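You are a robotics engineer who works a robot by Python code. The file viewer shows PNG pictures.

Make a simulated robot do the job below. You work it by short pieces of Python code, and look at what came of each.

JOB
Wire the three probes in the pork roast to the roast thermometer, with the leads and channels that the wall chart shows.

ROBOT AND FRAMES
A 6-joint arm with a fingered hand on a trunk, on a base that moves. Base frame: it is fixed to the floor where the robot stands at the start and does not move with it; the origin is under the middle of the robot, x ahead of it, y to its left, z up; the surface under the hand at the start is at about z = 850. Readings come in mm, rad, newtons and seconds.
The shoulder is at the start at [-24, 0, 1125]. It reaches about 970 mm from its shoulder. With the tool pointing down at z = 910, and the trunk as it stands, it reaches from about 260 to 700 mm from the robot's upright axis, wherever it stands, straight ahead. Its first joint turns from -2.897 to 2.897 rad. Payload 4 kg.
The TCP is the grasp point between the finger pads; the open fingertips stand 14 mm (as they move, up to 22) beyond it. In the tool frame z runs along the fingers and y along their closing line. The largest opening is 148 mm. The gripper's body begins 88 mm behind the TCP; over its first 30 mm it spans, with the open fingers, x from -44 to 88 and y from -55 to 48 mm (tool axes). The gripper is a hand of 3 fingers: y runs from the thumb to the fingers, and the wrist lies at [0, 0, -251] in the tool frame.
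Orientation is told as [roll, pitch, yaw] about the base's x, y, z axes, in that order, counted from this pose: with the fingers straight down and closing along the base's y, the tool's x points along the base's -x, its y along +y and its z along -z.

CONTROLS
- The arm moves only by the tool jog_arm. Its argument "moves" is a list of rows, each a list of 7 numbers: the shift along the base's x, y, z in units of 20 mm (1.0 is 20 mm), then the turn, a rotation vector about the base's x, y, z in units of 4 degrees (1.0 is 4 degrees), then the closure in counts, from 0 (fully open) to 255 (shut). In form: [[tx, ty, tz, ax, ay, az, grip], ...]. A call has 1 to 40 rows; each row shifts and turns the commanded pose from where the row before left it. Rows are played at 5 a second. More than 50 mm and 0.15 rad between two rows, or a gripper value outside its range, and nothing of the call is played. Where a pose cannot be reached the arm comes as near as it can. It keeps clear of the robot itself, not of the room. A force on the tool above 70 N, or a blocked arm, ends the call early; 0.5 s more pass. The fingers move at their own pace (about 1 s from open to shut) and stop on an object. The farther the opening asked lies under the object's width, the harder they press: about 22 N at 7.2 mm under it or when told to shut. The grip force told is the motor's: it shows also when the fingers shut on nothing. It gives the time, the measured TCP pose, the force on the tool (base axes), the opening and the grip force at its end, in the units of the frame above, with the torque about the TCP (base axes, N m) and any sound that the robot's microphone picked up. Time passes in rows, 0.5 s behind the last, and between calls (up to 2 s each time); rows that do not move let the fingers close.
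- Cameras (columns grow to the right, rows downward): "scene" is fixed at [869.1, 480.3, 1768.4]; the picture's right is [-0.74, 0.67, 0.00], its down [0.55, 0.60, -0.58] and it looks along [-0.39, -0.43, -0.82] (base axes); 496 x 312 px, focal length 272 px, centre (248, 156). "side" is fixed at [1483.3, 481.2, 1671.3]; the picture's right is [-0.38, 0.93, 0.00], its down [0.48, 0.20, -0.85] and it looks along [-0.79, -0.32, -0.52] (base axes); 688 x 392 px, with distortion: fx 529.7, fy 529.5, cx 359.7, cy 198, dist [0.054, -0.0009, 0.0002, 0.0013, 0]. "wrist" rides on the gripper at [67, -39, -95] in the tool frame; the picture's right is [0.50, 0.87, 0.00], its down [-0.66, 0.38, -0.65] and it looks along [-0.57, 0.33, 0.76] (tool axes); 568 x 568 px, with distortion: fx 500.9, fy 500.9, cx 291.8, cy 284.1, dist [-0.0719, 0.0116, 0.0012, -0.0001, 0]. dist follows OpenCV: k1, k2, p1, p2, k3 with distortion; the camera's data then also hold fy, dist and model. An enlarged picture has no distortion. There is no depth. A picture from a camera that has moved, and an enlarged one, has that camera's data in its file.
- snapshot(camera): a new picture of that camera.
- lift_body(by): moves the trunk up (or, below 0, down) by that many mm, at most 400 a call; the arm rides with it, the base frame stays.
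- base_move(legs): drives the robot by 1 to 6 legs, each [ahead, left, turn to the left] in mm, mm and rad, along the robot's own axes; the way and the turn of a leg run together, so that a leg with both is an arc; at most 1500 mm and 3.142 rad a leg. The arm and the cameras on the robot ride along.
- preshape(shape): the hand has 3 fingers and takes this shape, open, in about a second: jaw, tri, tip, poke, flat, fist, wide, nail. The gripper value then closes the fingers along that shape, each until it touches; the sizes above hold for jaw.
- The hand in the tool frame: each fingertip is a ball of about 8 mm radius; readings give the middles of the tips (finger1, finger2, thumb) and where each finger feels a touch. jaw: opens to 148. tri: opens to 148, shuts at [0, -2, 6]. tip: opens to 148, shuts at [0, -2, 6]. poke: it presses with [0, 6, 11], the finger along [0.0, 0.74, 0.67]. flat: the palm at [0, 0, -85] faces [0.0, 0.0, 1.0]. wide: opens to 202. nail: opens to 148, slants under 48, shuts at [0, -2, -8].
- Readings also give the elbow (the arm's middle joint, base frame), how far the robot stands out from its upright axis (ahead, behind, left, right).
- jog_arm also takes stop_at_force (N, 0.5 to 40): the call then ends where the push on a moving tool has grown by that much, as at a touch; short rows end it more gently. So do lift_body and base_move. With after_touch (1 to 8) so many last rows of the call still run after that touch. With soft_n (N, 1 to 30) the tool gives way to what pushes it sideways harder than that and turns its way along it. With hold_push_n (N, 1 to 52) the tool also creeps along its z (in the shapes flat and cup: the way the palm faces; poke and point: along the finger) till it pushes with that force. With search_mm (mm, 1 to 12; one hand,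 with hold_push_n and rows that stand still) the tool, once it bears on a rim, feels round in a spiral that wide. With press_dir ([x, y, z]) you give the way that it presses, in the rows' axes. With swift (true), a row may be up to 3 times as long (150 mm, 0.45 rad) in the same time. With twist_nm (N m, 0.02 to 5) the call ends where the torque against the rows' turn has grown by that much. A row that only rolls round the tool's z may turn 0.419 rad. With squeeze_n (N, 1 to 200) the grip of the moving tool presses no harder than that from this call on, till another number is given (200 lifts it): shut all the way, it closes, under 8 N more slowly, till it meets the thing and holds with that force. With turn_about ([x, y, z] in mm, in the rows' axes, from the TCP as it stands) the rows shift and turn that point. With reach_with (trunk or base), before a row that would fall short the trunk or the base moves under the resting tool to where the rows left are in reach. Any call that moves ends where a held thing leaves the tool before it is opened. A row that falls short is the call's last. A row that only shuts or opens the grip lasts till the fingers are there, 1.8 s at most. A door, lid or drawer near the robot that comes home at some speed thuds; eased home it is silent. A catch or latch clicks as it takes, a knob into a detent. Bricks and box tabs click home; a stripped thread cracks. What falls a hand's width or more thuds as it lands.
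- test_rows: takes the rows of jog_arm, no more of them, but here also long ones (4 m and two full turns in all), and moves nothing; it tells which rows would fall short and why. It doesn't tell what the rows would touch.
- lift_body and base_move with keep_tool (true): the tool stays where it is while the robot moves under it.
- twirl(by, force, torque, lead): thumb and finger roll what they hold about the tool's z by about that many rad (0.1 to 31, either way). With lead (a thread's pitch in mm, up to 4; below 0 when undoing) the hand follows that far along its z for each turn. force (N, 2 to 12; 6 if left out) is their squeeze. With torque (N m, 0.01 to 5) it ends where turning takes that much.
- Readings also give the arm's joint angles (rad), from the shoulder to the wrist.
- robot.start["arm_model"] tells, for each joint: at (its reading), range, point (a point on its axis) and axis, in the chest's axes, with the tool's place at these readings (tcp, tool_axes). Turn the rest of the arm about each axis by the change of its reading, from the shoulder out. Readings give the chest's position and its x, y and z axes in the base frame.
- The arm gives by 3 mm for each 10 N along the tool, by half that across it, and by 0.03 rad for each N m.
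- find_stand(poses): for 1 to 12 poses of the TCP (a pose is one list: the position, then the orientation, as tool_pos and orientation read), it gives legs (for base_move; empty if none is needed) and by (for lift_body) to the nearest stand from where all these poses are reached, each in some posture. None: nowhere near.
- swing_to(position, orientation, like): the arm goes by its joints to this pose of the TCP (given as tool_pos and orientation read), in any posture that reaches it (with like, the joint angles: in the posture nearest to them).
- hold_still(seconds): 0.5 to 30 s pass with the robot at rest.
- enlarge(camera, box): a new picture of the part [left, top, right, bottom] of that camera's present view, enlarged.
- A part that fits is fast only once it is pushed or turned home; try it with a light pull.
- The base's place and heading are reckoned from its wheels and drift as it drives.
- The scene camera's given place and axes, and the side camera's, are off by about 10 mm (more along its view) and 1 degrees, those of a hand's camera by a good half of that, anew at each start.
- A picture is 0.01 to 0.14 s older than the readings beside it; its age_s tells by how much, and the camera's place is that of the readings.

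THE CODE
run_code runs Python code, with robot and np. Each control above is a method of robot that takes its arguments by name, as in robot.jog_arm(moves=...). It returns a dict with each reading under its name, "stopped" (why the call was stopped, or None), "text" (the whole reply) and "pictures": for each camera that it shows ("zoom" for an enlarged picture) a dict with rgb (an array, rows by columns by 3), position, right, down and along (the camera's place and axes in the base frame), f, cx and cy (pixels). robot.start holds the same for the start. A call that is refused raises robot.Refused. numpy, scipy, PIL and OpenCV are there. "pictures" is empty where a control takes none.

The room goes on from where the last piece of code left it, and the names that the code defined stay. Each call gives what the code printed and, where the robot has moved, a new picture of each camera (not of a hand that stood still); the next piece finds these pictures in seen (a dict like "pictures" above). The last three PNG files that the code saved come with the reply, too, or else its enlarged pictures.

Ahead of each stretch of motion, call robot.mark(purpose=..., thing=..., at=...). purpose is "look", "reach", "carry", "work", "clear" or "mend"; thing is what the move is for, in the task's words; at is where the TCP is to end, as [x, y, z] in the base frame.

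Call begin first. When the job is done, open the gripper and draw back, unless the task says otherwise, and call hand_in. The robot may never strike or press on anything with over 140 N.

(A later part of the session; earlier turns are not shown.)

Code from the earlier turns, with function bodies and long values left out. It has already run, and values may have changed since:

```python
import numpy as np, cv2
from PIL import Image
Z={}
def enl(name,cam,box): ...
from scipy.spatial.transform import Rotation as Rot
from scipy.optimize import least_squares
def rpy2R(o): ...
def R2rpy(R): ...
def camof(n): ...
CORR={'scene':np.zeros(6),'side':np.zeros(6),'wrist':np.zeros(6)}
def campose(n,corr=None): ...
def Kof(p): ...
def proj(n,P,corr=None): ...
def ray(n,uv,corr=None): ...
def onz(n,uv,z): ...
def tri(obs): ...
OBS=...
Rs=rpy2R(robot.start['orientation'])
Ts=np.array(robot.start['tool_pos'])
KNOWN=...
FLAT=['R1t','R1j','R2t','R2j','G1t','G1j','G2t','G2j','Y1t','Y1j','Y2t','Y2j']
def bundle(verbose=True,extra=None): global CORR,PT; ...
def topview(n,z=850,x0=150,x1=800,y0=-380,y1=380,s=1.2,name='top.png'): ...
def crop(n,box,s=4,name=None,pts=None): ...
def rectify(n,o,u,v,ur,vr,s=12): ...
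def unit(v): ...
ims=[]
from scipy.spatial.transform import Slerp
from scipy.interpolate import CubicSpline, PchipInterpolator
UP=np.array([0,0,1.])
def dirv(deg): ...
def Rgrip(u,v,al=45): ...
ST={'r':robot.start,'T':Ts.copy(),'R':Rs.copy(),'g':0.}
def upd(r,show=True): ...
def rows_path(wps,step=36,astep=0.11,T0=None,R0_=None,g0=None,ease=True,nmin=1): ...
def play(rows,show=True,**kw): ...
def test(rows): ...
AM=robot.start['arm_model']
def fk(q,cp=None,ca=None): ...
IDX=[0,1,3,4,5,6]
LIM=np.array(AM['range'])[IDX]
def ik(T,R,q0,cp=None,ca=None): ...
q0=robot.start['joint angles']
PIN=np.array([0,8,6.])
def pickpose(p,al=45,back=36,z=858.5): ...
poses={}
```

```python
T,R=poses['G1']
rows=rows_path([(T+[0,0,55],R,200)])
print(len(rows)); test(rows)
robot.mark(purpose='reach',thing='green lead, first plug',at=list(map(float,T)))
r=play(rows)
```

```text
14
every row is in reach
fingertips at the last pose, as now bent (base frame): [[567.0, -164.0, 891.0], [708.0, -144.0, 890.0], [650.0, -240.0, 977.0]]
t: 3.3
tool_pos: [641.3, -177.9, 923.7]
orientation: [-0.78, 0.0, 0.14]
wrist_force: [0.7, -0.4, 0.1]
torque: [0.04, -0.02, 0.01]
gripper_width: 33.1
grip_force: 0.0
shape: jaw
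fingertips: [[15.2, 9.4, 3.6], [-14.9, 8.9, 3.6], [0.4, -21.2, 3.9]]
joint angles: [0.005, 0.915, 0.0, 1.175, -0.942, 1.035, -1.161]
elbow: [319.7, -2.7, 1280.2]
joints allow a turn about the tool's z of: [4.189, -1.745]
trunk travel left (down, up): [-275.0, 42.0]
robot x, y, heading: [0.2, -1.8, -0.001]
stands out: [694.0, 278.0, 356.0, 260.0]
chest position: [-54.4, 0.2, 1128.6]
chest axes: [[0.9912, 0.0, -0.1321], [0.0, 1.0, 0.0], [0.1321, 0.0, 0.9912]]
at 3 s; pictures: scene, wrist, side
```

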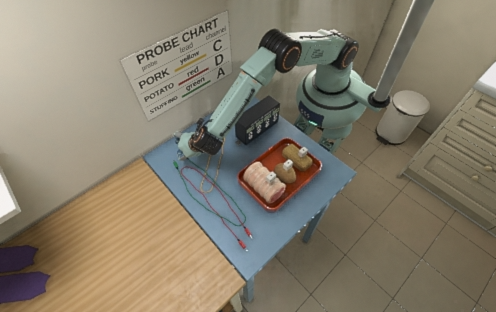

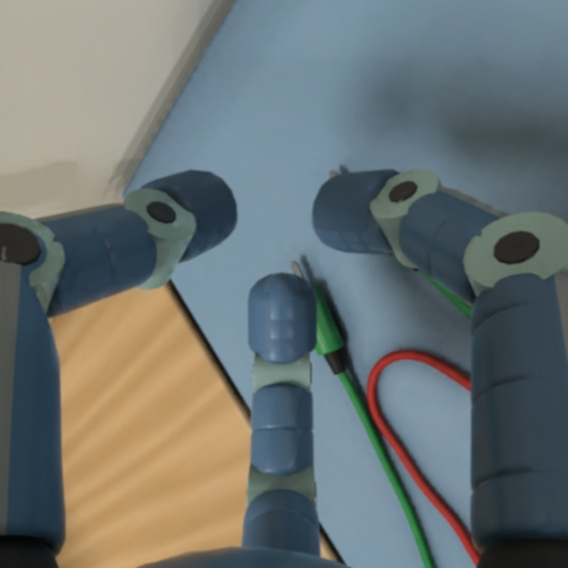

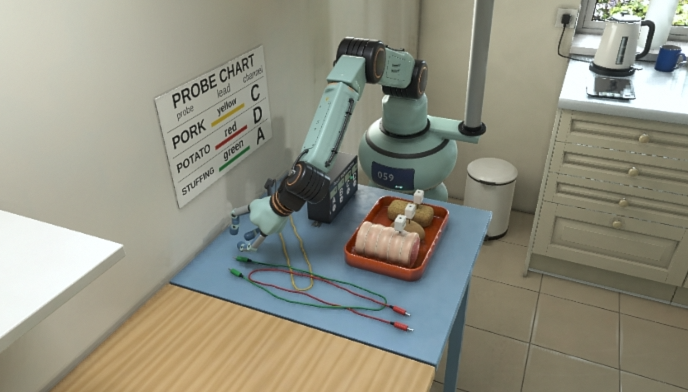

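```python
Z['w_1']=seen['wrist']
r=robot.snapshot(camera='wrist'); print(r.keys()); print(r['text'])
enl('sd_h1','side',[205,195,315,280])
enl('s_h1','scene',[160,120,230,180])
enl('w_h1','wrist',[170,150,410,390])
```

```text
dict_keys(['stopped', 'text', 'taken', 'pictures'])
taken
sd_h1 (389, 688, 3) {'position': array([1483.3,  481.2, 1671.3]), 'right': array([-0.3762,  0.9265,  0.    ]), 'down': array([ 0.4846,  0.1968, -0.8523]), 'along': array([-0.7897, -0.3207, -0.523 ]), 'f': 2422.5, 'cx': 798.4, 'cy': 13.8, 'age_s': 0.043}
s_h1 (312, 496, 3) {'position': array([ 869.1,  480.3, 1768.4]), 'right': array([-0.7407,  0.6719,  0.    ]), 'down': array([ 0.5481,  0.6042, -0.5783]), 'along': array([-0.3886, -0.4283, -0.8158]), 'f': 1412.7, 'cx': 523.6, 'cy': 187.2, 'age_s': 0.044}
w_h1 (568, 568, 3) {'position': array([ 569. , -150.8, 1019. ]), 'right': array([-0.5805,  0.5416, -0.608 ]), 'down': array([0.548 , 0.8122, 0.2003]), 'along': array([ 0.6022, -0.2169, -0.7682]), 'f': 1173.7, 'cx': 288.1, 'cy': 317.9, 'age_s': 0.043}
at 3 s; pictures: sd_h1.png, s_h1.png, w_h1.png
```

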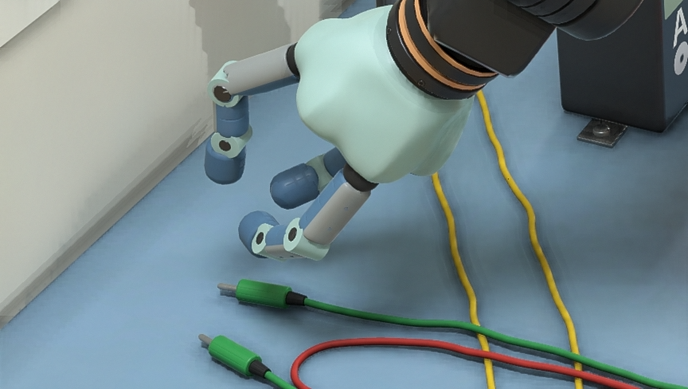

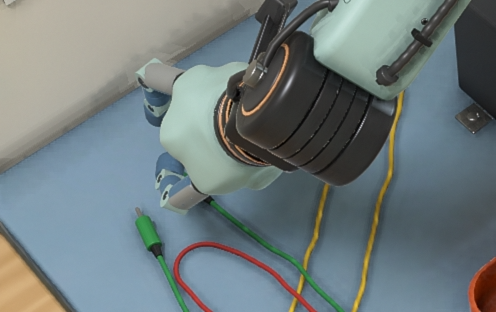

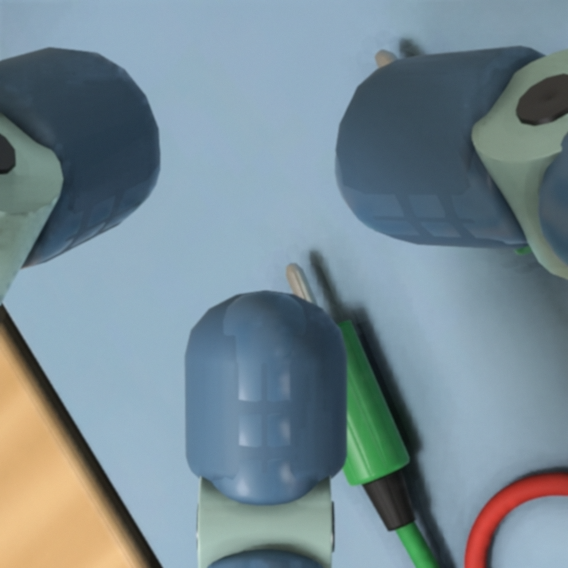

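```python
def tipsW(r=None):
    r=r or ST['r']; return [np.array(r['tool_pos'])+rpy2R(r['orientation'])@np.array(f) for f in r['fingertips']]
def overlay(n,balls=(),pts=(),lines=(),s=1,name=None):
    im=cv2.resize(Z[n]['rgb'],None,fx=s,fy=s,interpolation=cv2.INTER_CUBIC).copy()
    o,Rc=campose(n)
    for P,rad in balls:
        u,v=proj(n,P)*s; d=(P-o)@Rc[:,2]
        cv2.circle(im,(int(u*16-8),int(v*16-8)),int(rad*Z[n]['f']/d*s*16),(255,255,0),1,cv2.LINE_AA,4)
    for P in pts:
        u,v=proj(n,np.array(P,float))*s; cv2.drawMarker(im,(int(u),int(v)),(255,0,255),0,9,1)
    for L in lines:
        uv=proj(n,np.array(L,float))*s-.5; cv2.polylines(im,[np.round(uv*16).astype(np.int32)],False,(0,255,255),1,cv2.LINE_AA,4)
    if name: Image.fromarray(im).save(name)
    return im
b=[(P,8) for P in tipsW()]
pp=[PT[k] for k in ('G1t','G1j','G2t','G2j')]
overlay('sd_h1',b,pp,s=1.5,name='a.png'); overlay('w_h1',b,pp,name='b.png'); overlay('s_h1',b,pp,s=2,name='c.png')
T,R=ST['T'],ST['R']
def totool(P): return (P-ST['T'])@ST['R']
print('thumb knuckle',totool(tri([('sd_h1',(222,94)),('w_1',(14,244))])))
```

```text
thumb knuckle [  4.60444548 -55.3968787  -31.92029211]
at 3 s; pictures: a.png, b.png, c.png
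```

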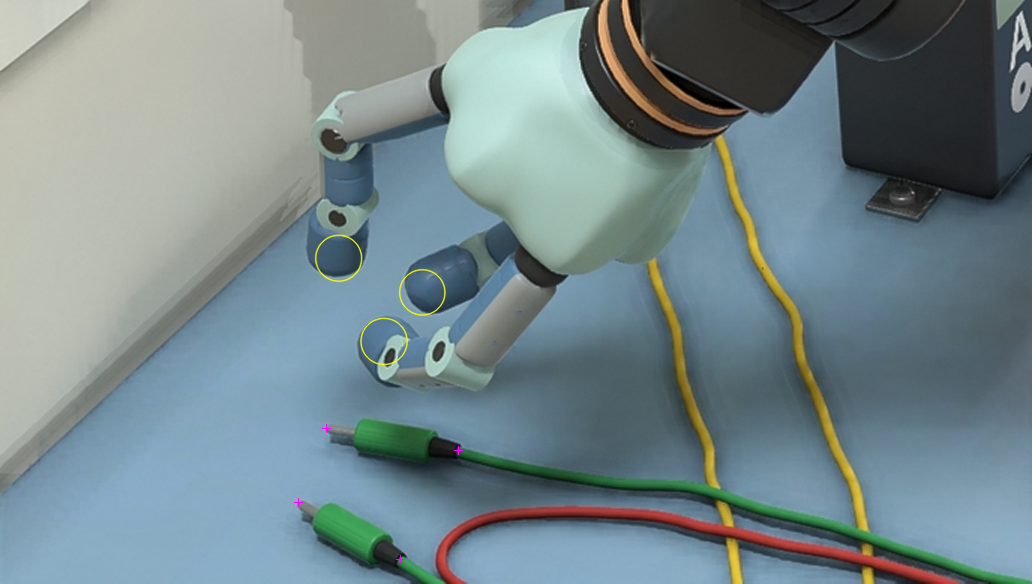

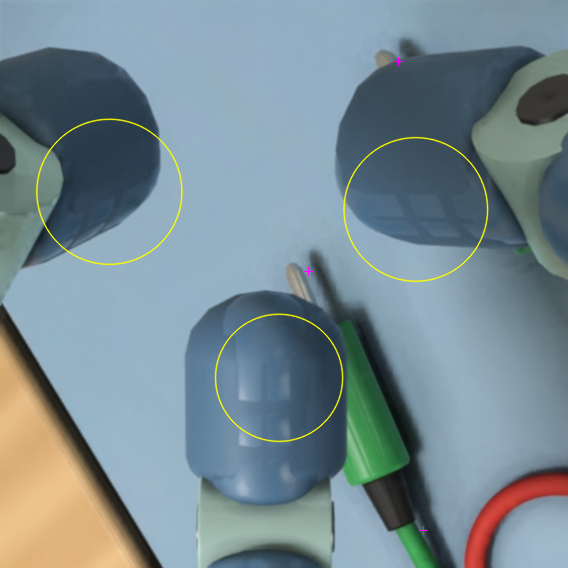

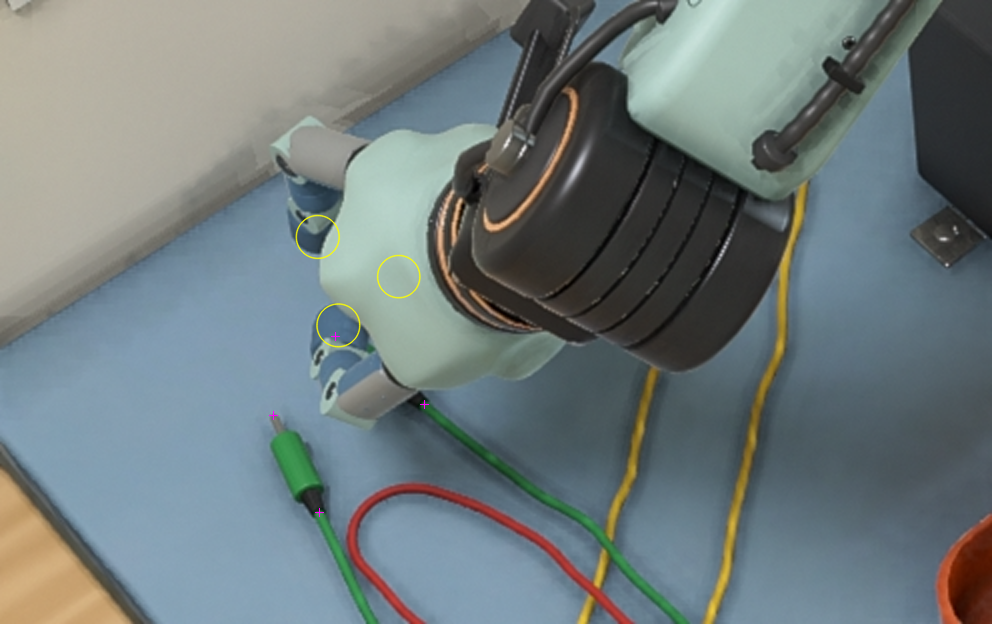

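```python
POSE={0:robot.start,1:ST['r']}
PHI={'t':-90,'f1':30,'f2':150}
# (pose, finger, joint, picture, uv)
HOBS=[(0,'t','K','sd_hand',(169,81)),(0,'t','D','sd_hand',(143.5,160.5)),(0,'f1','K','sd_hand',(512,65)),(0,'f1','D','sd_hand',(535,143)),
(0,'t','K','s_hand',(125,39)),(0,'t','D','s_hand',(114.5,78)),(0,'f1','K','s_hand',(353.5,78)),(0,'f1','D','s_hand',(370,126)),
(1,'t','K','w_1',(14,244)),(1,'t','D','w_1',(160,212)),(1,'f1','K','w_1',(516,247)),(1,'f1','D','w_1',(403,191)),
(1,'t','K','sd_h1',(222,93)),(1,'t','D','sd_h1',(225,145.5)),(1,'f2','K','sd_h1',(292.5,235)),(1,'f2','D','sd_h1',(260,238)),
(1,'f2','K','s_h1',(165.5,193)),(1,'f2','D','s_h1',(160,178))]
OBS['G1t'].append(('w_h1',(381,52))); OBS['G2t'].append(('w_h1',(290,264))); OBS['G2j'].append(('w_h1',(401,526)))
def bundle2(verbose=True,extra=None):
    global CORR,PT,HP,ZF
    names=list(OBS)
    hk=sorted({(a,b[0],c) for a,b,c,_,_ in HOBS})
    h0=[]
    for k in hk: h0+=[55,-35] if k[2]=='K' else [40,-12]
    x0=np.concatenate([CORR['scene'],CORR['side'],CORR['wrist'],[856,9]]+[PT[k] if k in PT else tri([o[:2] for o in OBS[k]]) for k in names]+[h0])
    m=20+3*len(names)
    def unpack(x): return {'scene':x[:6],'side':x[6:12],'wrist':x[12:18]},x[18],x[19],{k:x[20+3*i:23+3*i] for i,k in enumerate(names)},{k:x[m+2*i:m+2+2*i] for i,k in enumerate(hk)}
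    def res(x,rep=False):
        c,zf,h,P,H=unpack(x); r=[]
        for k,s,a in (('scene',10,1),('side',10,1),('wrist',5,.55)):
            r+=list(c[k][:3]/s)+list(c[k][3:]/np.radians(a))
        for k in names:
            for ob in OBS[k]:
                n,uv=ob[:2]
                e=(proj(n,P[k],c)-uv)*np.linalg.norm(P[k]-Z[n]['position'])/Z[n]['f']
                r+=list(e/0.5)
                if rep and np.abs(e).max()>0.7: print('  res',k,n,e.round(2))
            if k in FLAT: r.append((P[k][2]-zf)/0.8)
        for a,b,j,n,uv in HOBS:
            T=np.array(POSE[a]['tool_pos']); R=rpy2R(POSE[a]['orientation'])
            e_=dirv(PHI[b]); l=np.cross(UP,e_); rr,zz=H[(a,b[0],j)]
            Q=T+R@(e_*rr+UP*zz); sg=np.sign((Z[n]['position']-Q)@(R@l)); Q=Q+R@l*sg*h
            e=(proj(n,Q,c)-uv)*np.linalg.norm(Q-Z[n]['position'])/Z[n]['f']; r+=list(e/.5)
            if rep and np.abs(e).max()>0.7: print('  hres',a,b,j,n,e.round(2))
        r.append((h-9)/2)
        for Q,n,uv,s in KNOWN:
            e=(proj(n,Q,c)-uv)*np.linalg.norm(Q-Z[n]['position'])/Z[n]['f']; r+=list(e/3)
        if extra: r+=list(extra(c,zf,P))
        return np.array(r)
    s=least_squares(res,x0,x_scale='jac')
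    CORR,ZF,h,PT,HP=unpack(s.x)
    if verbose:
        res(s.x,True)
        for k in CORR: print(k,CORR[k][:3].round(1),np.degrees(CORR[k][3:]).round(2))
        print('zflat',ZF,'h',h,'cost',s.cost)
        for k in names: print(k,PT[k].round(1),end='; ')
        print()
        for k in hk: print(k,HP[k].round(1))
bundle2()
b=[(P,8) for P in tipsW()]
pp=[PT[k] for k in ('G1t','G1j','G2t','G2j')]
overlay('sd_h1',b,pp,s=1.5,name='a.png'); overlay('w_h1',b,pp,name='b.png');
```

```text
hres 1 f2 K s_h1 [0.44 0.92]
scene [-2.2 -5.3  1.1] [-0.57 -0.84  0.67]
side [  0.8 -12.4  -2.9] [-0.79 -0.6   0.16]
wrist [  2.9   5.4 -10.4] [-0.14 -0.13  0.3 ]
zflat 858.4960792989325 h 9.636681521679167 cost 22.182383439714616
pork [508.6 173.9 986.6]; potato [415.9 169.  960.9]; stuff [326.8 164.4 950.4]; R1t [672.4 258.  857.9]; R1j [664.3 206.6 859.3]; R2t [712.  275.5 858.3]; R2j [708.5 223.9 858.2]; G1t [ 649.3 -212.1  858.4]; G1j [ 642.3 -161.   858.3]; G2t [ 688.8 -196.9  858.9]; G2j [ 700.8 -146.9  858.8]; Y1t [ 376.9 -264.8  858.5]; Y1j [ 417.3 -233.3  858.6]; Y2t [ 352.3 -233.5  858.2]; Y2j [ 393.1 -201.5  858.7]; A [396.6 -51.1 891.6]; B [348.2 -51.5 890.8]; C [300.1 -51.3 890.4]; D [251.9 -51.5 889.7]; 
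(0, 'f', 'D') [ 77.9 -15.8]
(0, 'f', 'K') [ 66.7 -47.2]
(0, 't', 'D') [ 76.7 -16.5]
(0, 't', 'K') [ 64.9 -47. ]
(1, 'f', 'D') [ 35.4 -10.5]
(1, 'f', 'K') [ 49.4 -39.9]
(1, 't', 'D') [ 34.8 -17.3]
(1, 't', 'K') [ 55.2 -42.4]
at 3 s; pictures: a.png, b.png
```

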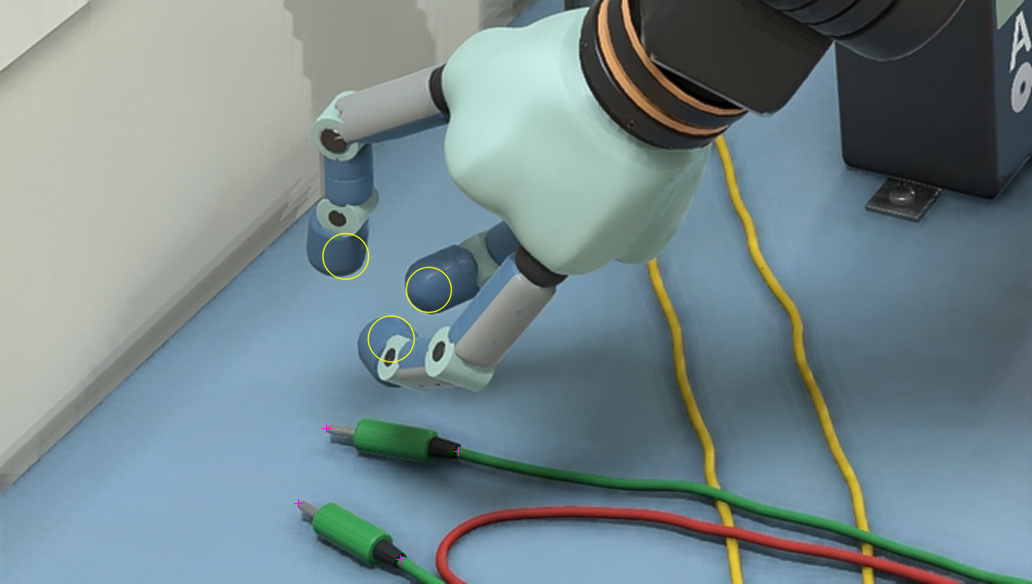

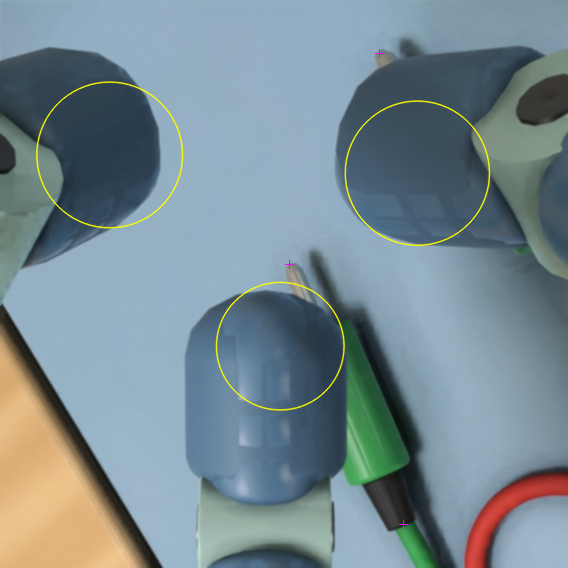

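```python
crop('w_1',(200,250,370,568),3,'c.png')
FI={'f1':0,'f2':1,'t':2}
MID=[(1,'f2','T','w_h1',266.0),(1,'f2','D','w_h1',265.0),(1,'f2','K','w_1',281.5)]
def bundle2(verbose=True,extra=None):
    global CORR,PT,HP,ZF,LK
    names=list(OBS)
    hk=sorted({(a,b[0],c) for a,b,c,_,_ in HOBS})
    h0=[]
    for k in hk: h0+=list(HP[k]) if k in HP else ([55,-40] if k[2]=='K' else [35,-12])
    x0=np.concatenate([CORR['scene'],CORR['side'],CORR['wrist'],[856,9]]+[PT[k] if k in PT else tri([o[:2] for o in OBS[k]]) for k in names]+[h0,[33,23,36,-92,54]])
    m=20+3*len(names)
    def unpack(x): return {'scene':x[:6],'side':x[6:12],'wrist':x[12:18]},x[18],x[19],{k:x[20+3*i:23+3*i] for i,k in enumerate(names)},{k:x[m+2*i:m+2+2*i] for i,k in enumerate(hk)},x[-5:]
    def res(x,rep=False):
        c,zf,h,P,H,L=unpack(x); r=[]
        for k,s,a in (('scene',10,1),('side',10,1),('wrist',5,.55)):
            r+=list(c[k][:3]/s)+list(c[k][3:]/np.radians(a))
        for k in names:
            for ob in OBS[k]:
                n,uv=ob[:2]
                e=(proj(n,P[k],c)-uv)*np.linalg.norm(P[k]-Z[n]['position'])/Z[n]['f']
                r+=list(e/0.5)
                if rep and np.abs(e).max()>0.7: print('  res',k,n,e.round(2))
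            if k in FLAT: r.append((P[k][2]-zf)/0.8)
        for a,b,j,n,uv in HOBS:
            T=np.array(POSE[a]['tool_pos']); R=rpy2R(POSE[a]['orientation'])
            e_=dirv(PHI[b]); l=np.cross(UP,e_); rr,zz=H[(a,b[0],j)]
            Q=T+R@(e_*rr+UP*zz); sg=np.sign((Z[n]['position']-Q)@(R@l)); Q=Q+R@l*sg*h
            e=(proj(n,Q,c)-uv)*np.linalg.norm(Q-Z[n]['position'])/Z[n]['f']; r+=list(e/.5)
            if rep and np.abs(e).max()>0.7: print('  hres',a,b,j,n,e.round(2))
        for a,b,j,n,u in MID:
            T=np.array(POSE[a]['tool_pos']); R=rpy2R(POSE[a]['orientation'])
            if j=='T': q=np.array(POSE[a]['fingertips'][FI[b]])
            else: rr,zz=H[(a,b[0],j)]; q=dirv(PHI[b])*rr+UP*zz
            Q=T+R@q; e=(proj(n,Q,c)[0]-u)*np.linalg.norm(Q-Z[n]['position'])/Z[n]['f']; r.append(e/.4)
            if rep: print('  mid',a,j,round(e,2))
        for a,b in {k[:2] for k in hk}:
            if (a,b,'K') not in H or (a,b,'D') not in H: continue
            K,D=H[(a,b,'K')],H[(a,b,'D')]; ft_=np.array(POSE[a]['fingertips'])
            tp=np.array([np.linalg.norm(ft_[:,:2],axis=1),ft_[:,2]]).T; tp=tp[2] if b=='t' else tp[:2].mean(0)
            r+=[(np.linalg.norm(K-D)-L[0])/.3,(np.linalg.norm(tp-D)-L[1])/.5,(np.linalg.norm(K-L[2:4])-L[4])/.3]
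        r+=[(h-9)/2,(L[2]-36)/4,(L[3]+92)/8]
        if extra: r+=list(extra(c,zf,P))
        return np.array(r)
    s=least_squares(res,x0,x_scale='jac')
    CORR,ZF,h,PT,HP,LK=unpack(s.x)
    if verbose:
        res(s.x,True)
        for k in CORR: print(k,CORR[k][:3].round(1),np.degrees(CORR[k][3:]).round(2))
        print('zflat',ZF,'h',h,'cost',s.cost,'links',LK.round(1))
        for k in names: print(k,PT[k].round(1),end='; ')
        print()
        for k in hk: print(k,HP[k].round(1),end='; ')
bundle2()
b=[(P,8) for P in tipsW()]
pp=[PT[k] for k in ('G1t','G1j','G2t','G2j')]
overlay('sd_h1',b,pp,s=1.5,name='a.png'); overlay('w_h1',b,pp,name='b.png');
```

```text
hres 1 f2 K s_h1 [0.29 1.2 ]
  mid 1 T 0.18
  mid 1 D 0.23
  mid 1 K 0.29
scene [-1.9 -6.6 -0.8] [-0.65 -0.79  0.5 ]
side [  0.9 -11.3  -5.6] [-0.74 -0.57 -0.03]
wrist [  4.5   5.9 -10.1] [ 0.02 -0.12  0.23]
zflat 856.8431907584459 h 8.512307636163595 cost 26.468343378904425 links [ 33.   22.6  36.4 -93.   55.2]
pork [507.3 174.7 986. ]; potato [414.5 169.8 960.6]; stuff [325.4 165.2 950.4]; R1t [671.1 259.5 856.3]; R1j [663.1 207.9 857.7]; R2t [710.7 277.1 856.6]; R2j [707.3 225.3 856.6]; G1t [ 649.1 -211.6  856.6]; G1j [ 642.  -160.3  856.6]; G2t [ 688.7 -196.3  857.1]; G2j [ 700.6 -146.1  857. ]; Y1t [ 376.1 -264.8  857. ]; Y1j [ 416.5 -233.2  857. ]; Y2t [ 351.3 -233.5  856.7]; Y2j [ 392.2 -201.4  857.1]; A [395.5 -50.7 890.6]; B [347.  -51.1 889.9]; C [298.9 -50.9 889.6]; D [250.6 -51.1 889.1]; 
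(0, 'f', 'D') [ 78.6 -16. ]; (0, 'f', 'K') [ 67.4 -47.2]; (0, 't', 'D') [ 77.8 -15.9]; (0, 't', 'K') [ 66.  -46.6]; (1, 'f', 'D') [36.2 -9.8]; (1, 'f', 'K') [ 50.3 -39.6]; (1, 't', 'D') [ 33.3 -15.1]; (1, 't', 'K') [ 54.  -40.7];
at 3 s; pictures: c.png, a.png, b.png
```

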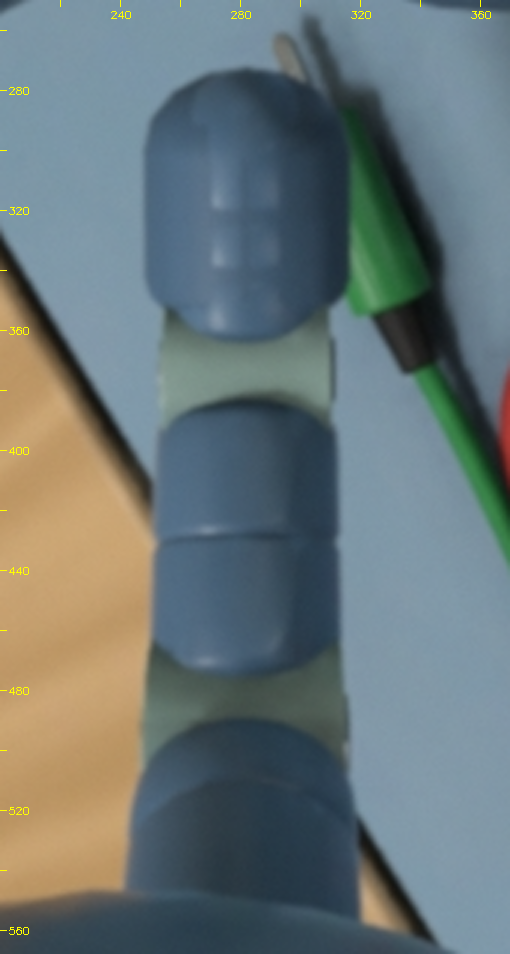

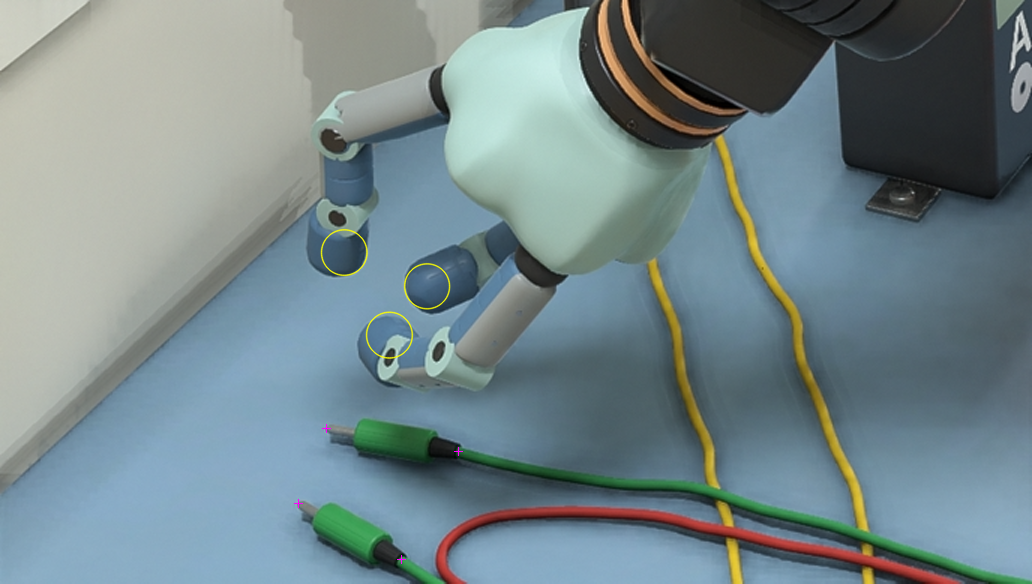

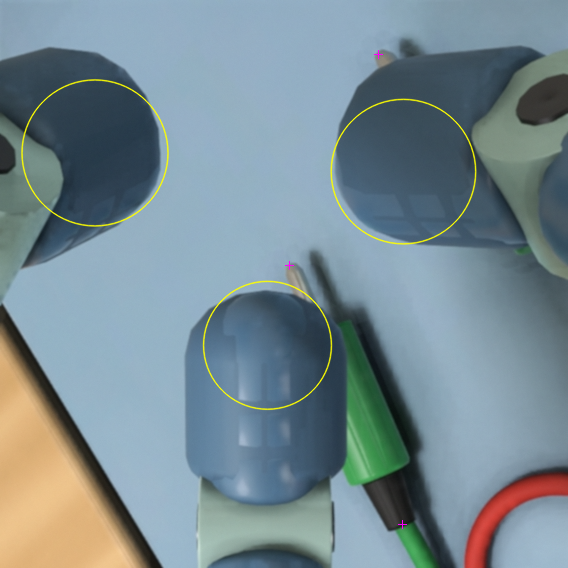

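```python
AL=40; PIN=np.array([0,8.5,3.8])
T,R=pickpose('G1',AL,37.5,ZF+2)
print(T,R2rpy(R))
robot.mark(purpose='reach',thing='green lead, first plug',at=list(map(float,T)))
r=play(rows_path([(T+[0,0,14],R,184)],step=18,nmin=4))
Z['w_2']=r['pictures']['wrist']; POSE[2]=r
b=[(P,8) for P in tipsW()]; pp=[PT[k] for k in ('G1t','G1j','G2t','G2j')]
enl('sd_h2','side',[205,225,295,285]); enl('w_h2','wrist',[170,150,410,390]); enl('s_h2','scene',[160,130,220,180])
overlay('sd_h2',b,pp,s=1.3,name='sd_h2.png'); overlay('w_h2',b,pp,name='w_h2.png');overlay('s_h2',b,pp,s=1.6,name='s_h2.png');
```

```text
[ 644.30106144 -177.11051999  867.79716144] [-0.87266463  0.          0.13702149]
t: 4.8
tool_pos: [644.2, -178.4, 883.0]
orientation: [-0.873, 0.0, 0.137]
wrist_force: [0.5, 0.0, 0.0]
torque: [0.0, 0.0, -0.02]
gripper_width: 40.6
grip_force: 0.1
shape: jaw
fingertips: [[25.2, 14.5, 5.6], [-24.3, 13.5, 5.5], [-0.1, -28.3, 5.8]]
joint angles: [-0.019, 1.019, 0.0, 1.141, -1.065, 1.058, -1.03]
elbow: [333.9, 6.4, 1246.1]
joints allow a turn about the tool's z of: [4.014, -1.92]
trunk travel left (down, up): [-275.0, 42.0]
robot x, y, heading: [0.2, -1.8, -0.001]
stands out: [700.0, 278.0, 356.0, 260.0]
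chest position: [-54.3, 0.1, 1128.6]
chest axes: [[0.9912, 0.0, -0.1322], [0.0, 1.0, 0.0001], [0.1322, -0.0001, 0.9912]]
Traceback (most recent call last):
  File "code17", line 7, in <module>
    Z['w_2']=r['pictures']['wrist']; POSE[2]=r
             ~~~~~~~~~~~~~^^^^^^^^^
KeyError: 'wrist'
at 5 s; pictures: scene, wrist, side
```

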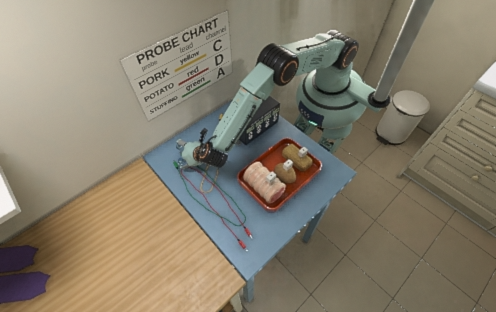

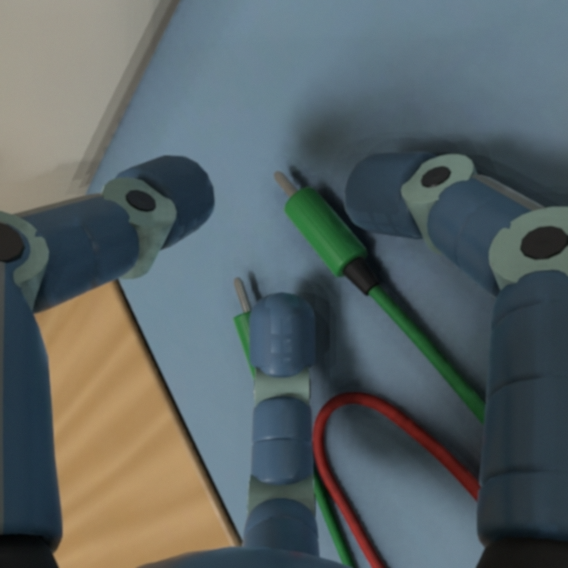

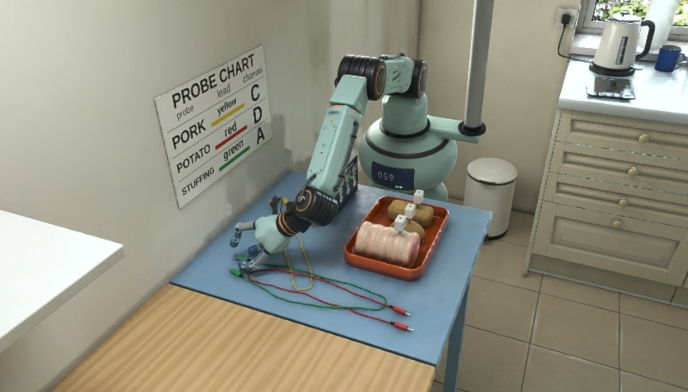

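```python
Z['w_2']=seen['wrist']; POSE[2]=ST['r']
b=[(P,8) for P in tipsW()]; pp=[PT[k] for k in ('G1t','G1j','G2t','G2j')]
def enl(name,cam,box,save=True):
    p=robot.enlarge(camera=cam,box=[int(round(v)) for v in box])['pictures']['zoom']; Z[name]=p
    if save: Image.fromarray(p['rgb']).save(name+'.png')
    return p
enl('sd_h2','side',[205,215,305,285]); enl('w_h2','wrist',[170,130,410,370]); enl('s_h2','scene',[160,130,220,180])
overlay('sd_h2',b,pp,s=1,name='sd_h2.png'); overlay('w_h2',b,pp,name='w_h2.png');overlay('s_h2',b,pp,s=2,name='s_h2.png');
```

```text
at 5 s; pictures: sd_h2.png, w_h2.png, s_h2.png
```

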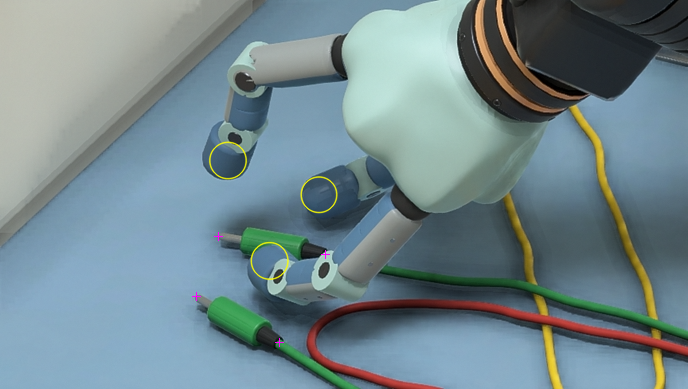

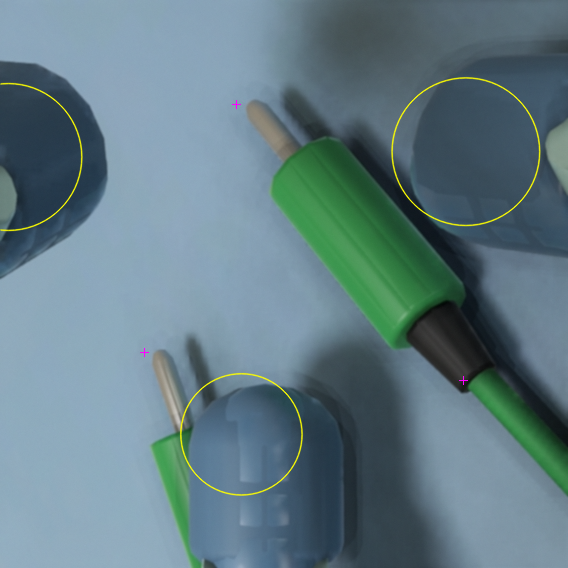

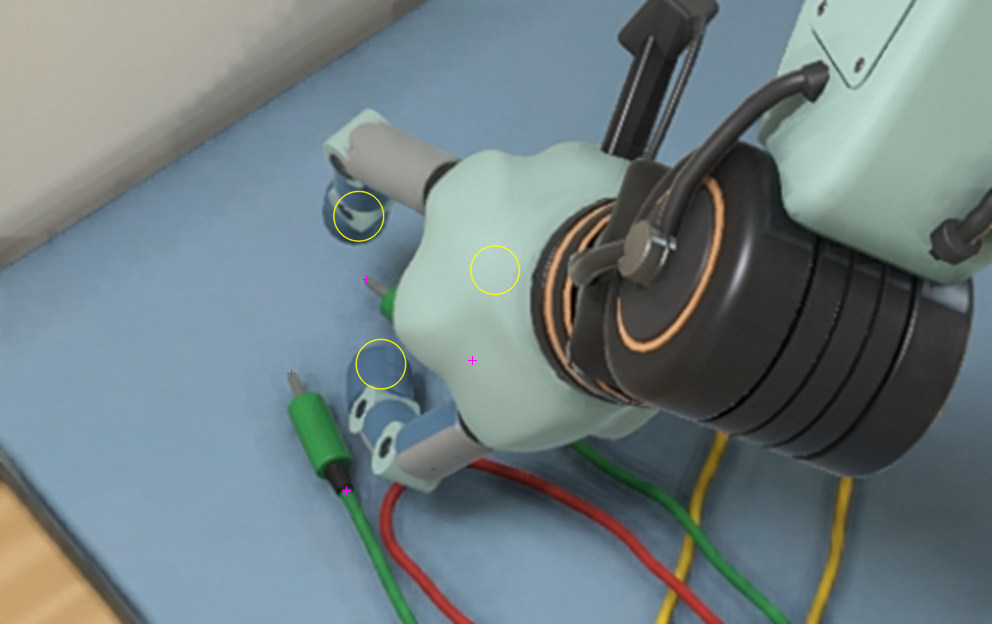

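```python
def camintool(n,r):
    p=Z[n]; T=np.array(r['tool_pos']); R=rpy2R(r['orientation'])
    Rc=np.array([p['right'],p['down'],p['along']]).T
    return ((p['position']-T)@R).round(2), (R.T@Rc).T.round(4)
for n,k in (('w_full0',0),('w_tray',0),('w_1',1),('w_h1',1),('w_2',2),('w_h2',2)):
    a,b=camintool(n,POSE[k]); print(n,Z[n]['position'],a,b.ravel())
for k in POSE:
    r=POSE[k]; t,R,_=fk(r['joint angles'],r['chest position'],r['chest axes']); print(r['tool_pos'],t.round(1),r['orientation'],R2rpy(Rot.from_matrix(R).as_matrix()).round(3))
for n in ('w_h1','w_h2'): print({a:b for a,b in Z[n].items() if a!='rgb'})
```

```text
w_full0 [ 334.   -57.6 1327.8] [ 66.54 -39.02 -94.52] [ 0.5007  0.8656 -0.0015 -0.656   0.3783 -0.6532 -0.5649  0.328   0.7571]
w_tray [ 334.   -57.6 1327.8] [ 66.54 -39.02 -94.52] [ 0.5007  0.8656 -0.0015 -0.656   0.3783 -0.6532 -0.5649  0.328   0.7571]
w_1 [ 569.  -150.8 1019. ] [ 67.81 -40.77 -93.72] [ 0.4992  0.8664 -0.0019 -0.656   0.3765 -0.6542 -0.566   0.3278  0.7563]
w_h1 [ 569.  -150.8 1019. ] [ 67.81 -40.77 -93.72] [ 0.4992  0.8664 -0.0019 -0.656   0.3765 -0.6542 -0.566   0.3278  0.7563]
w_2 [ 570.  -140.2  972.3] [ 68.29 -37.6  -94.14] [ 5.000e-01  8.660e-01 -5.000e-04 -6.558e-01  3.782e-01 -6.534e-01
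 -5.657e-01  3.270e-01  7.571e-01]
w_h2 [ 570.  -140.2  972.3] [ 68.29 -37.6  -94.14] [ 5.000e-01  8.660e-01 -5.000e-04 -6.558e-01  3.782e-01 -6.534e-01
 -5.657e-01  3.270e-01  7.571e-01]
[400.9, -18.9, 1233.4] [ 401.7  -18.9 1232.9] [-0.002, -0.003, -0.002] [ 0.    -0.002 -0.002]
[641.3, -177.9, 923.7] [ 640.4 -177.6  921.2] [-0.78, 0.0, 0.14] [-0.779  0.003  0.14 ]
[644.2, -178.4, 883.0] [ 643.2 -177.8  881.3] [-0.873, 0.0, 0.137] [-0.872  0.002  0.138]
{'position': array([ 569. , -150.8, 1019. ]), 'right': array([-0.5805,  0.5416, -0.608 ]), 'down': array([0.548 , 0.8122, 0.2003]), 'along': array([ 0.6022, -0.2169, -0.7682]), 'f': 1173.7, 'cx': 288.1, 'cy': 317.9, 'age_s': 0.043}
{'position': array([ 570. , -140.2,  972.3]), 'right': array([-0.5714,  0.4833, -0.6633]), 'down': array([0.5481, 0.8263, 0.13  ]), 'along': array([ 0.6109, -0.2893, -0.737 ]), 'f': 1171.7, 'cx': 288.3, 'cy': 365.4, 'age_s': 0.032}
at 5 s; pictures: none, as the robot has not moved
```

```python
CT=np.array([67,-39,-95.]); _a=np.array([[.5,.866,-.001],[-.656,.378,-.6535],[-.5655,.3275,.757]]).T; u_,s_,v_=np.linalg.svd(_a); CR=u_@v_
PK={}   # picture -> pose key
for n in Z:
    if camof(n)=='wrist': PK[n]={'w_1':1,'w_h1':1,'w_2':2,'w_h2':2}.get(n,0)
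P0={}; PE={}
def setpose(k,r,wn):
    POSE[k]=r; p=Z[wn]; R=rpy2R(r['orientation'])
    Rc=np.array([p['right'],p['down'],p['along']]).T; u,s,vt=np.linalg.svd(Rc@CR.T+R); Rm=u@vt
    P0[k]=((np.array(r['tool_pos'])+p['position']-Rm@CT)/2,Rm); PE[k]=np.zeros(6)
for k,n in ((0,'w_full0'),(1,'w_1'),(2,'w_2')): setpose(k,POSE[k],n)
def tpose(k,corr=None):
    e=(corr or {}).get(('p',k),PE[k]); return P0[k][0]+e[:3], Rot.from_rotvec(e[3:]).as_matrix()@P0[k][1]
def campose(n,corr=None):
    cc=corr or CORR; p=Z[n]; c=cc[camof(n)]
    if camof(n)=='wrist':
        T,R=tpose(PK[n],corr); o=T+R@CT; Rc=R@CR
    else:
        if '_R' not in p:
            u,s,vt=np.linalg.svd(np.array([p['right'],p['down'],p['along']]).T); p['_R']=u@vt
        o,Rc=np.array(p['position']),p['_R']
    return o+Rc@c[:3], Rc@Rot.from_rotvec(c[3:]).as_matrix()
HOBS+=[(2,'t','K','w_2',(5,243)),(2,'t','D','w_2',(140.5,201)),(2,'f1','K','w_2',(545,243)),(2,'f1','D','w_2',(435.5,177)),
(2,'t','K','sd_h2',(243.5,80)),(2,'t','D','sd_h2',(235,138)),(2,'f2','K','sd_h2',(324,269.5)),(2,'f2','D','sd_h2',(278,276)),
(2,'f2','K','s_h2',(192.7,223.5)),(2,'f2','D','s_h2',(180.3,205))]
MID+=[(2,'f2','T','w_h2',266.5)]
OBS['G1t'].append(('w_h2',(251,102))); OBS['G1j'].append(('w_h2',(479,378))); OBS['G2t'].append(('w_h2',(159,351)))
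def bundle2(verbose=True,extra=None):
    global CORR,PT,HP,ZF,LK
    names=list(OBS); pk=sorted({PK[o[0]] for k in OBS for o in OBS[k] if o[0] in PK}|{h[0] for h in HOBS})
    hk=sorted({(a,b[0],c) for a,b,c,_,_ in HOBS})
    h0=[]
    for k in hk: h0+=list(HP[k]) if k in HP else ([55,-40] if k[2]=='K' else [35,-12])
    x0=np.concatenate([CORR['scene'],CORR['side'],CORR['wrist'],[ZF,9]]+[PT[k] if k in PT else tri([o[:2] for o in OBS[k]]) for k in names]+[h0]+[PE[k] for k in pk]+[LK])
    m=20+3*len(names); m2=m+2*len(hk)
    def unpack(x):
        c={'scene':x[:6],'side':x[6:12],'wrist':x[12:18]}
        for i,k in enumerate(pk): c[('p',k)]=x[m2+6*i:m2+6*i+6]
        return c,x[18],x[19],{k:x[20+3*i:23+3*i] for i,k in enumerate(names)},{k:x[m+2*i:m+2+2*i] for i,k in enumerate(hk)},x[-5:]
    def res(x,rep=False):
        c,zf,h,P,H,L=unpack(x); r=[]
        for k,s,a in (('scene',10,1),('side',10,1),('wrist',5,.55)):
            r+=list(c[k][:3]/s)+list(c[k][3:]/np.radians(a))
        TP={k:tpose(k,c) for k in pk}
        for k in pk: r+=list(c[('p',k)][:3]/.7)+list(c[('p',k)][3:]/.0015)
        for k in names:
            for ob in OBS[k]:
                n,uv=ob[:2]
                e=(proj(n,P[k],c)-uv)*np.linalg.norm(P[k]-Z[n]['position'])/Z[n]['f']
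                r+=list(e/(0.3 if n in PK and PK[n]!=0 else 0.5))
                if rep and np.abs(e).max()>0.7: print('  res',k,n,e.round(2))
            if k in FLAT: r.append((P[k][2]-zf)/0.8)
        for a,b,j,n,uv in HOBS:
            T,R=TP[a]
            e_=dirv(PHI[b]); l=np.cross(UP,e_); rr,zz=H[(a,b[0],j)]
            Q=T+R@(e_*rr+UP*zz); sg=np.sign((Z[n]['position']-Q)@(R@l)); Q=Q+R@l*sg*h
            e=(proj(n,Q,c)-uv)*np.linalg.norm(Q-Z[n]['position'])/Z[n]['f']; r+=list(e/.5)
            if rep and np.abs(e).max()>0.7: print('  hres',a,b,j,n,e.round(2))
        for a,b,j,n,u in MID:
            T,R=TP[a]
            if j=='T': f_=np.array(POSE[a]['fingertips'][FI[b]]); rr,zz=np.linalg.norm(f_[:2]),f_[2]
            else: rr,zz=H[(a,b[0],j)]
            Q=T+R@(dirv(PHI[b])*rr+UP*zz); e=(proj(n,Q,c)[0]-u)*np.linalg.norm(Q-Z[n]['position'])/Z[n]['f']; r.append(e/.4)
        for a,b in sorted({k[:2] for k in hk}):
            if (a,b,'K') not in H or (a,b,'D') not in H: continue
            K,D=H[(a,b,'K')],H[(a,b,'D')]; ft_=np.array(POSE[a]['fingertips'])
            tp=np.array([np.linalg.norm(ft_[:,:2],axis=1),ft_[:,2]]).T; tp=tp[2] if b=='t' else tp[:2].mean(0)
            r+=[(np.linalg.norm(K-D)-L[0])/.3,(np.linalg.norm(tp-D)-L[1])/.6,(np.linalg.norm(K-L[2:4])-L[4])/.3]
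        r+=[(h-9)/2,(L[2]-36)/4,(L[3]+92)/8]
        if extra: r+=list(extra(c,zf,P))
        return np.array(r)
    s=least_squares(res,x0,x_scale='jac',max_nfev=8)
    c,ZF,h,P_,HP,LK=unpack(s.x); PT.update(P_)
    CORR={k:c[k] for k in ('scene','side','wrist')}
    for k in pk: PE[k]=c[('p',k)]
    if verbose:
        res(s.x,True)
        for k in CORR: print(k,CORR[k][:3].round(1),np.degrees(CORR[k][3:]).round(2))
        print('zflat',round(ZF,1),'h',round(h,1),'cost',round(s.cost,1),'links',LK.round(1))
        for k in pk: print('pose',k,tpose(k)[0].round(1),PE[k][:3].round(1))
        for k in names: print(k,PT[k].round(1),end='; ')
        print()
        for k in hk: print(k,HP[k].round(1),end='; ')
bundle2()
T,R=tpose(2)
b=[(T+R@np.array(f),8) for f in POSE[2]['fingertips']]; pp=[PT[k] for k in ('G1t','G1j','G2t','G2j')]
overlay('sd_h2',b,pp,s=1,name='sd_h2.png'); overlay('w_h2',b,pp,name='w_h2.png')
Tg,Rg=pickpose('G1',AL,37.5,ZF+2); print('\ndelta',(Tg-T).round(1),np.degrees(Rot.from_matrix(Rg@R.T).as_rotvec()).round(1))
```

```text
hres 1 f2 K s_h1 [0.25 1.16]
  hres 2 t K w_2 [-1.09 -0.13]
  hres 2 t K sd_h2 [0.64 0.72]
scene [-2.4 -4.   0.3] [-0.47 -0.78  0.5 ]
side [ 2.3 -9.3 -4. ] [-0.65 -0.66  0.01]
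wrist [  3.1   4.  -10.8] [-0.09 -0.02  0.2 ]
zflat 856.7 h 8.3 cost 33.6 links [ 32.9  22.6  36.7 -93.9  55.7]
pose 0 [ 401.3  -18.9 1233.1] [ 0.1 -0.  -0. ]
pose 1 [ 640.8 -179.1  923.4] [-0.2 -0.1 -0.5]
pose 2 [ 643.6 -178.2  882.7] [0.1 0.1 0.5]
pork [506.8 173.9 985.3]; potato [413.9 168.8 959.9]; stuff [324.6 164.  949.7]; R1t [670.7 258.6 856.1]; R1j [662.7 207.1 857.5]; R2t [710.3 276.3 856.4]; R2j [706.9 224.5 856.4]; G1t [ 648.3 -212.7  856.5]; G1j [ 641.4 -161.4  856.4]; G2t [ 688.  -197.3  856.9]; G2j [ 700.1 -146.9  856.9]; Y1t [ 375.  -266.4  856.8]; Y1j [ 415.5 -234.7  856.8]; Y2t [ 350.2 -235.1  856.4]; Y2j [ 391.2 -202.8  856.9]; A [394.7 -51.9 890.2]; B [346.1 -52.4 889.5]; C [297.9 -52.4 889.2]; D [249.5 -52.7 888.6]; 
(0, 'f', 'D') [ 78.5 -16.1]; (0, 'f', 'K') [ 67.4 -47.2]; (0, 't', 'D') [ 78.  -16.1]; (0, 't', 'K') [ 66.2 -46.7]; (1, 'f', 'D') [ 36.3 -10.1]; (1, 'f', 'K') [ 50.4 -39.8]; (1, 't', 'D') [ 33.2 -15.3]; (1, 't', 'K') [ 53.9 -40.9]; (2, 'f', 'D') [ 44.3 -10.3]; (2, 'f', 'K') [ 55.  -41.4]; (2, 't', 'D') [ 38.  -14.3]; (2, 't', 'K') [ 56.1 -41.6]; 
delta [  0.    0.  -15.1] [-0.   0.  -0.2]
at 5 s; pictures: sd_h2.png, w_h2.png
```

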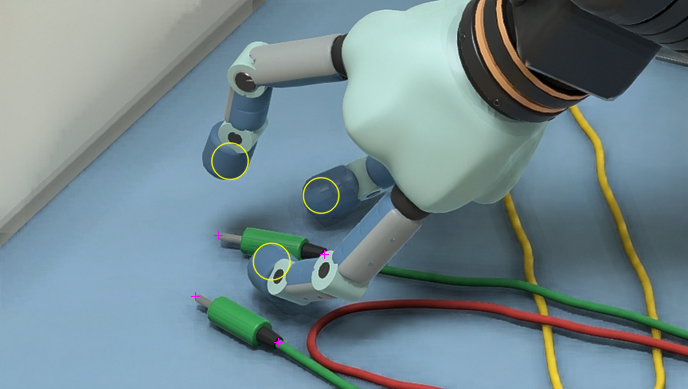

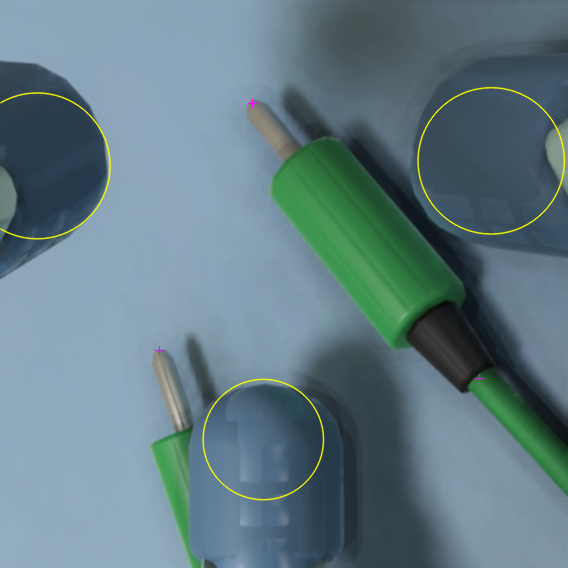

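```python
def dz_rows(d,n,g=None):
    g=ST['g'] if g is None else g
    return [list(map(float,list(np.array(d,float)/n/20)+[0,0,0,g])) for _ in range(n)]
def look(tag,boxes=None):
    """register the present rest pose and take an enlarged wrist picture"""
    n='w_'+tag; Z[n]=robot.snapshot(camera='wrist')['pictures']['wrist']; PK[n]=tag; setpose(tag,ST['r'],n)
    return n
def zoomat(name,cam,P,half,tag=None,save=True):
    ref={'side':'sd_full0','scene':'s_full0','wrist':'w_'+str(tag)}[cam]
    u,v=proj(ref,np.array(P,float)); h,w=Z[ref]['rgb'].shape[:2]; hx=half*w/h
    u=np.clip(u,hx,w-hx); v=np.clip(v,half,h-half)
    enl(name,cam,[u-hx,v-half,u+hx,v+half],save)
    if cam=='wrist': PK[name]=tag
def balls(tag):
    T,R=tpose(tag); return [(T+R@np.array(f),8) for f in POSE[tag]['fingertips']]
rows=dz_rows([0,0,-6],2,195)+dz_rows([0,0,-12],6,195)
r=play(rows,stop_at_force=3)
look('3'); print([b[0].round(1) for b in balls('3')])
zoomat('sd_h3','side',PT['G1j']+[0,-15,15],30); zoomat('w_h3','wrist',tpose('3')[0],120,'3')
```

```text
t: 6.6
tool_pos: [643.7, -177.4, 871.7]
orientation: [-0.87, 0.003, 0.138]
wrist_force: [0.4, -1.2, 1.3]
torque: [-0.01, -0.02, 0.01]
gripper_width: 36.9
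grip_force: 0.0
shape: jaw
fingertips: [[22.1, 11.7, 5.5], [-21.5, 11.8, 4.7], [-0.2, -25.6, 5.9]]
touch: [[25.0, 19.1, 10.1], [-24.2, 18.9, 10.2], -]
joint angles: [-0.019, 1.042, 0.0, 1.126, -1.068, 1.054, -1.021]
elbow: [335.4, 7.3, 1235.3]
joints allow a turn about the tool's z of: [4.014, -1.92]
trunk travel left (down, up): [-275.0, 42.0]
robot x, y, heading: [0.2, -1.8, -0.001]
stands out: [700.0, 278.0, 356.0, 260.0]
chest position: [-54.5, 0.2, 1128.6]
chest axes: [[0.9912, -0.0001, -0.132], [0.0001, 1.0, 0.0], [0.132, 0.0, 0.9912]]
stopped in row 7: the force on the tool changed by as much as was asked; the commanded pose now lies on the row's line, as far along as the tool got
STOPPED stopped in row 7: the force on the tool changed by as much as was asked; the commanded pose now lies on the row's line, as far along as the tool got
[array([ 621.9, -177.8,  858.7]), array([ 665. , -171.1,  859.1]), array([ 647.4, -198.9,  886.9])]
at 7 s; pictures: scene, wrist, side, sd_h3.png, w_h3.png
```

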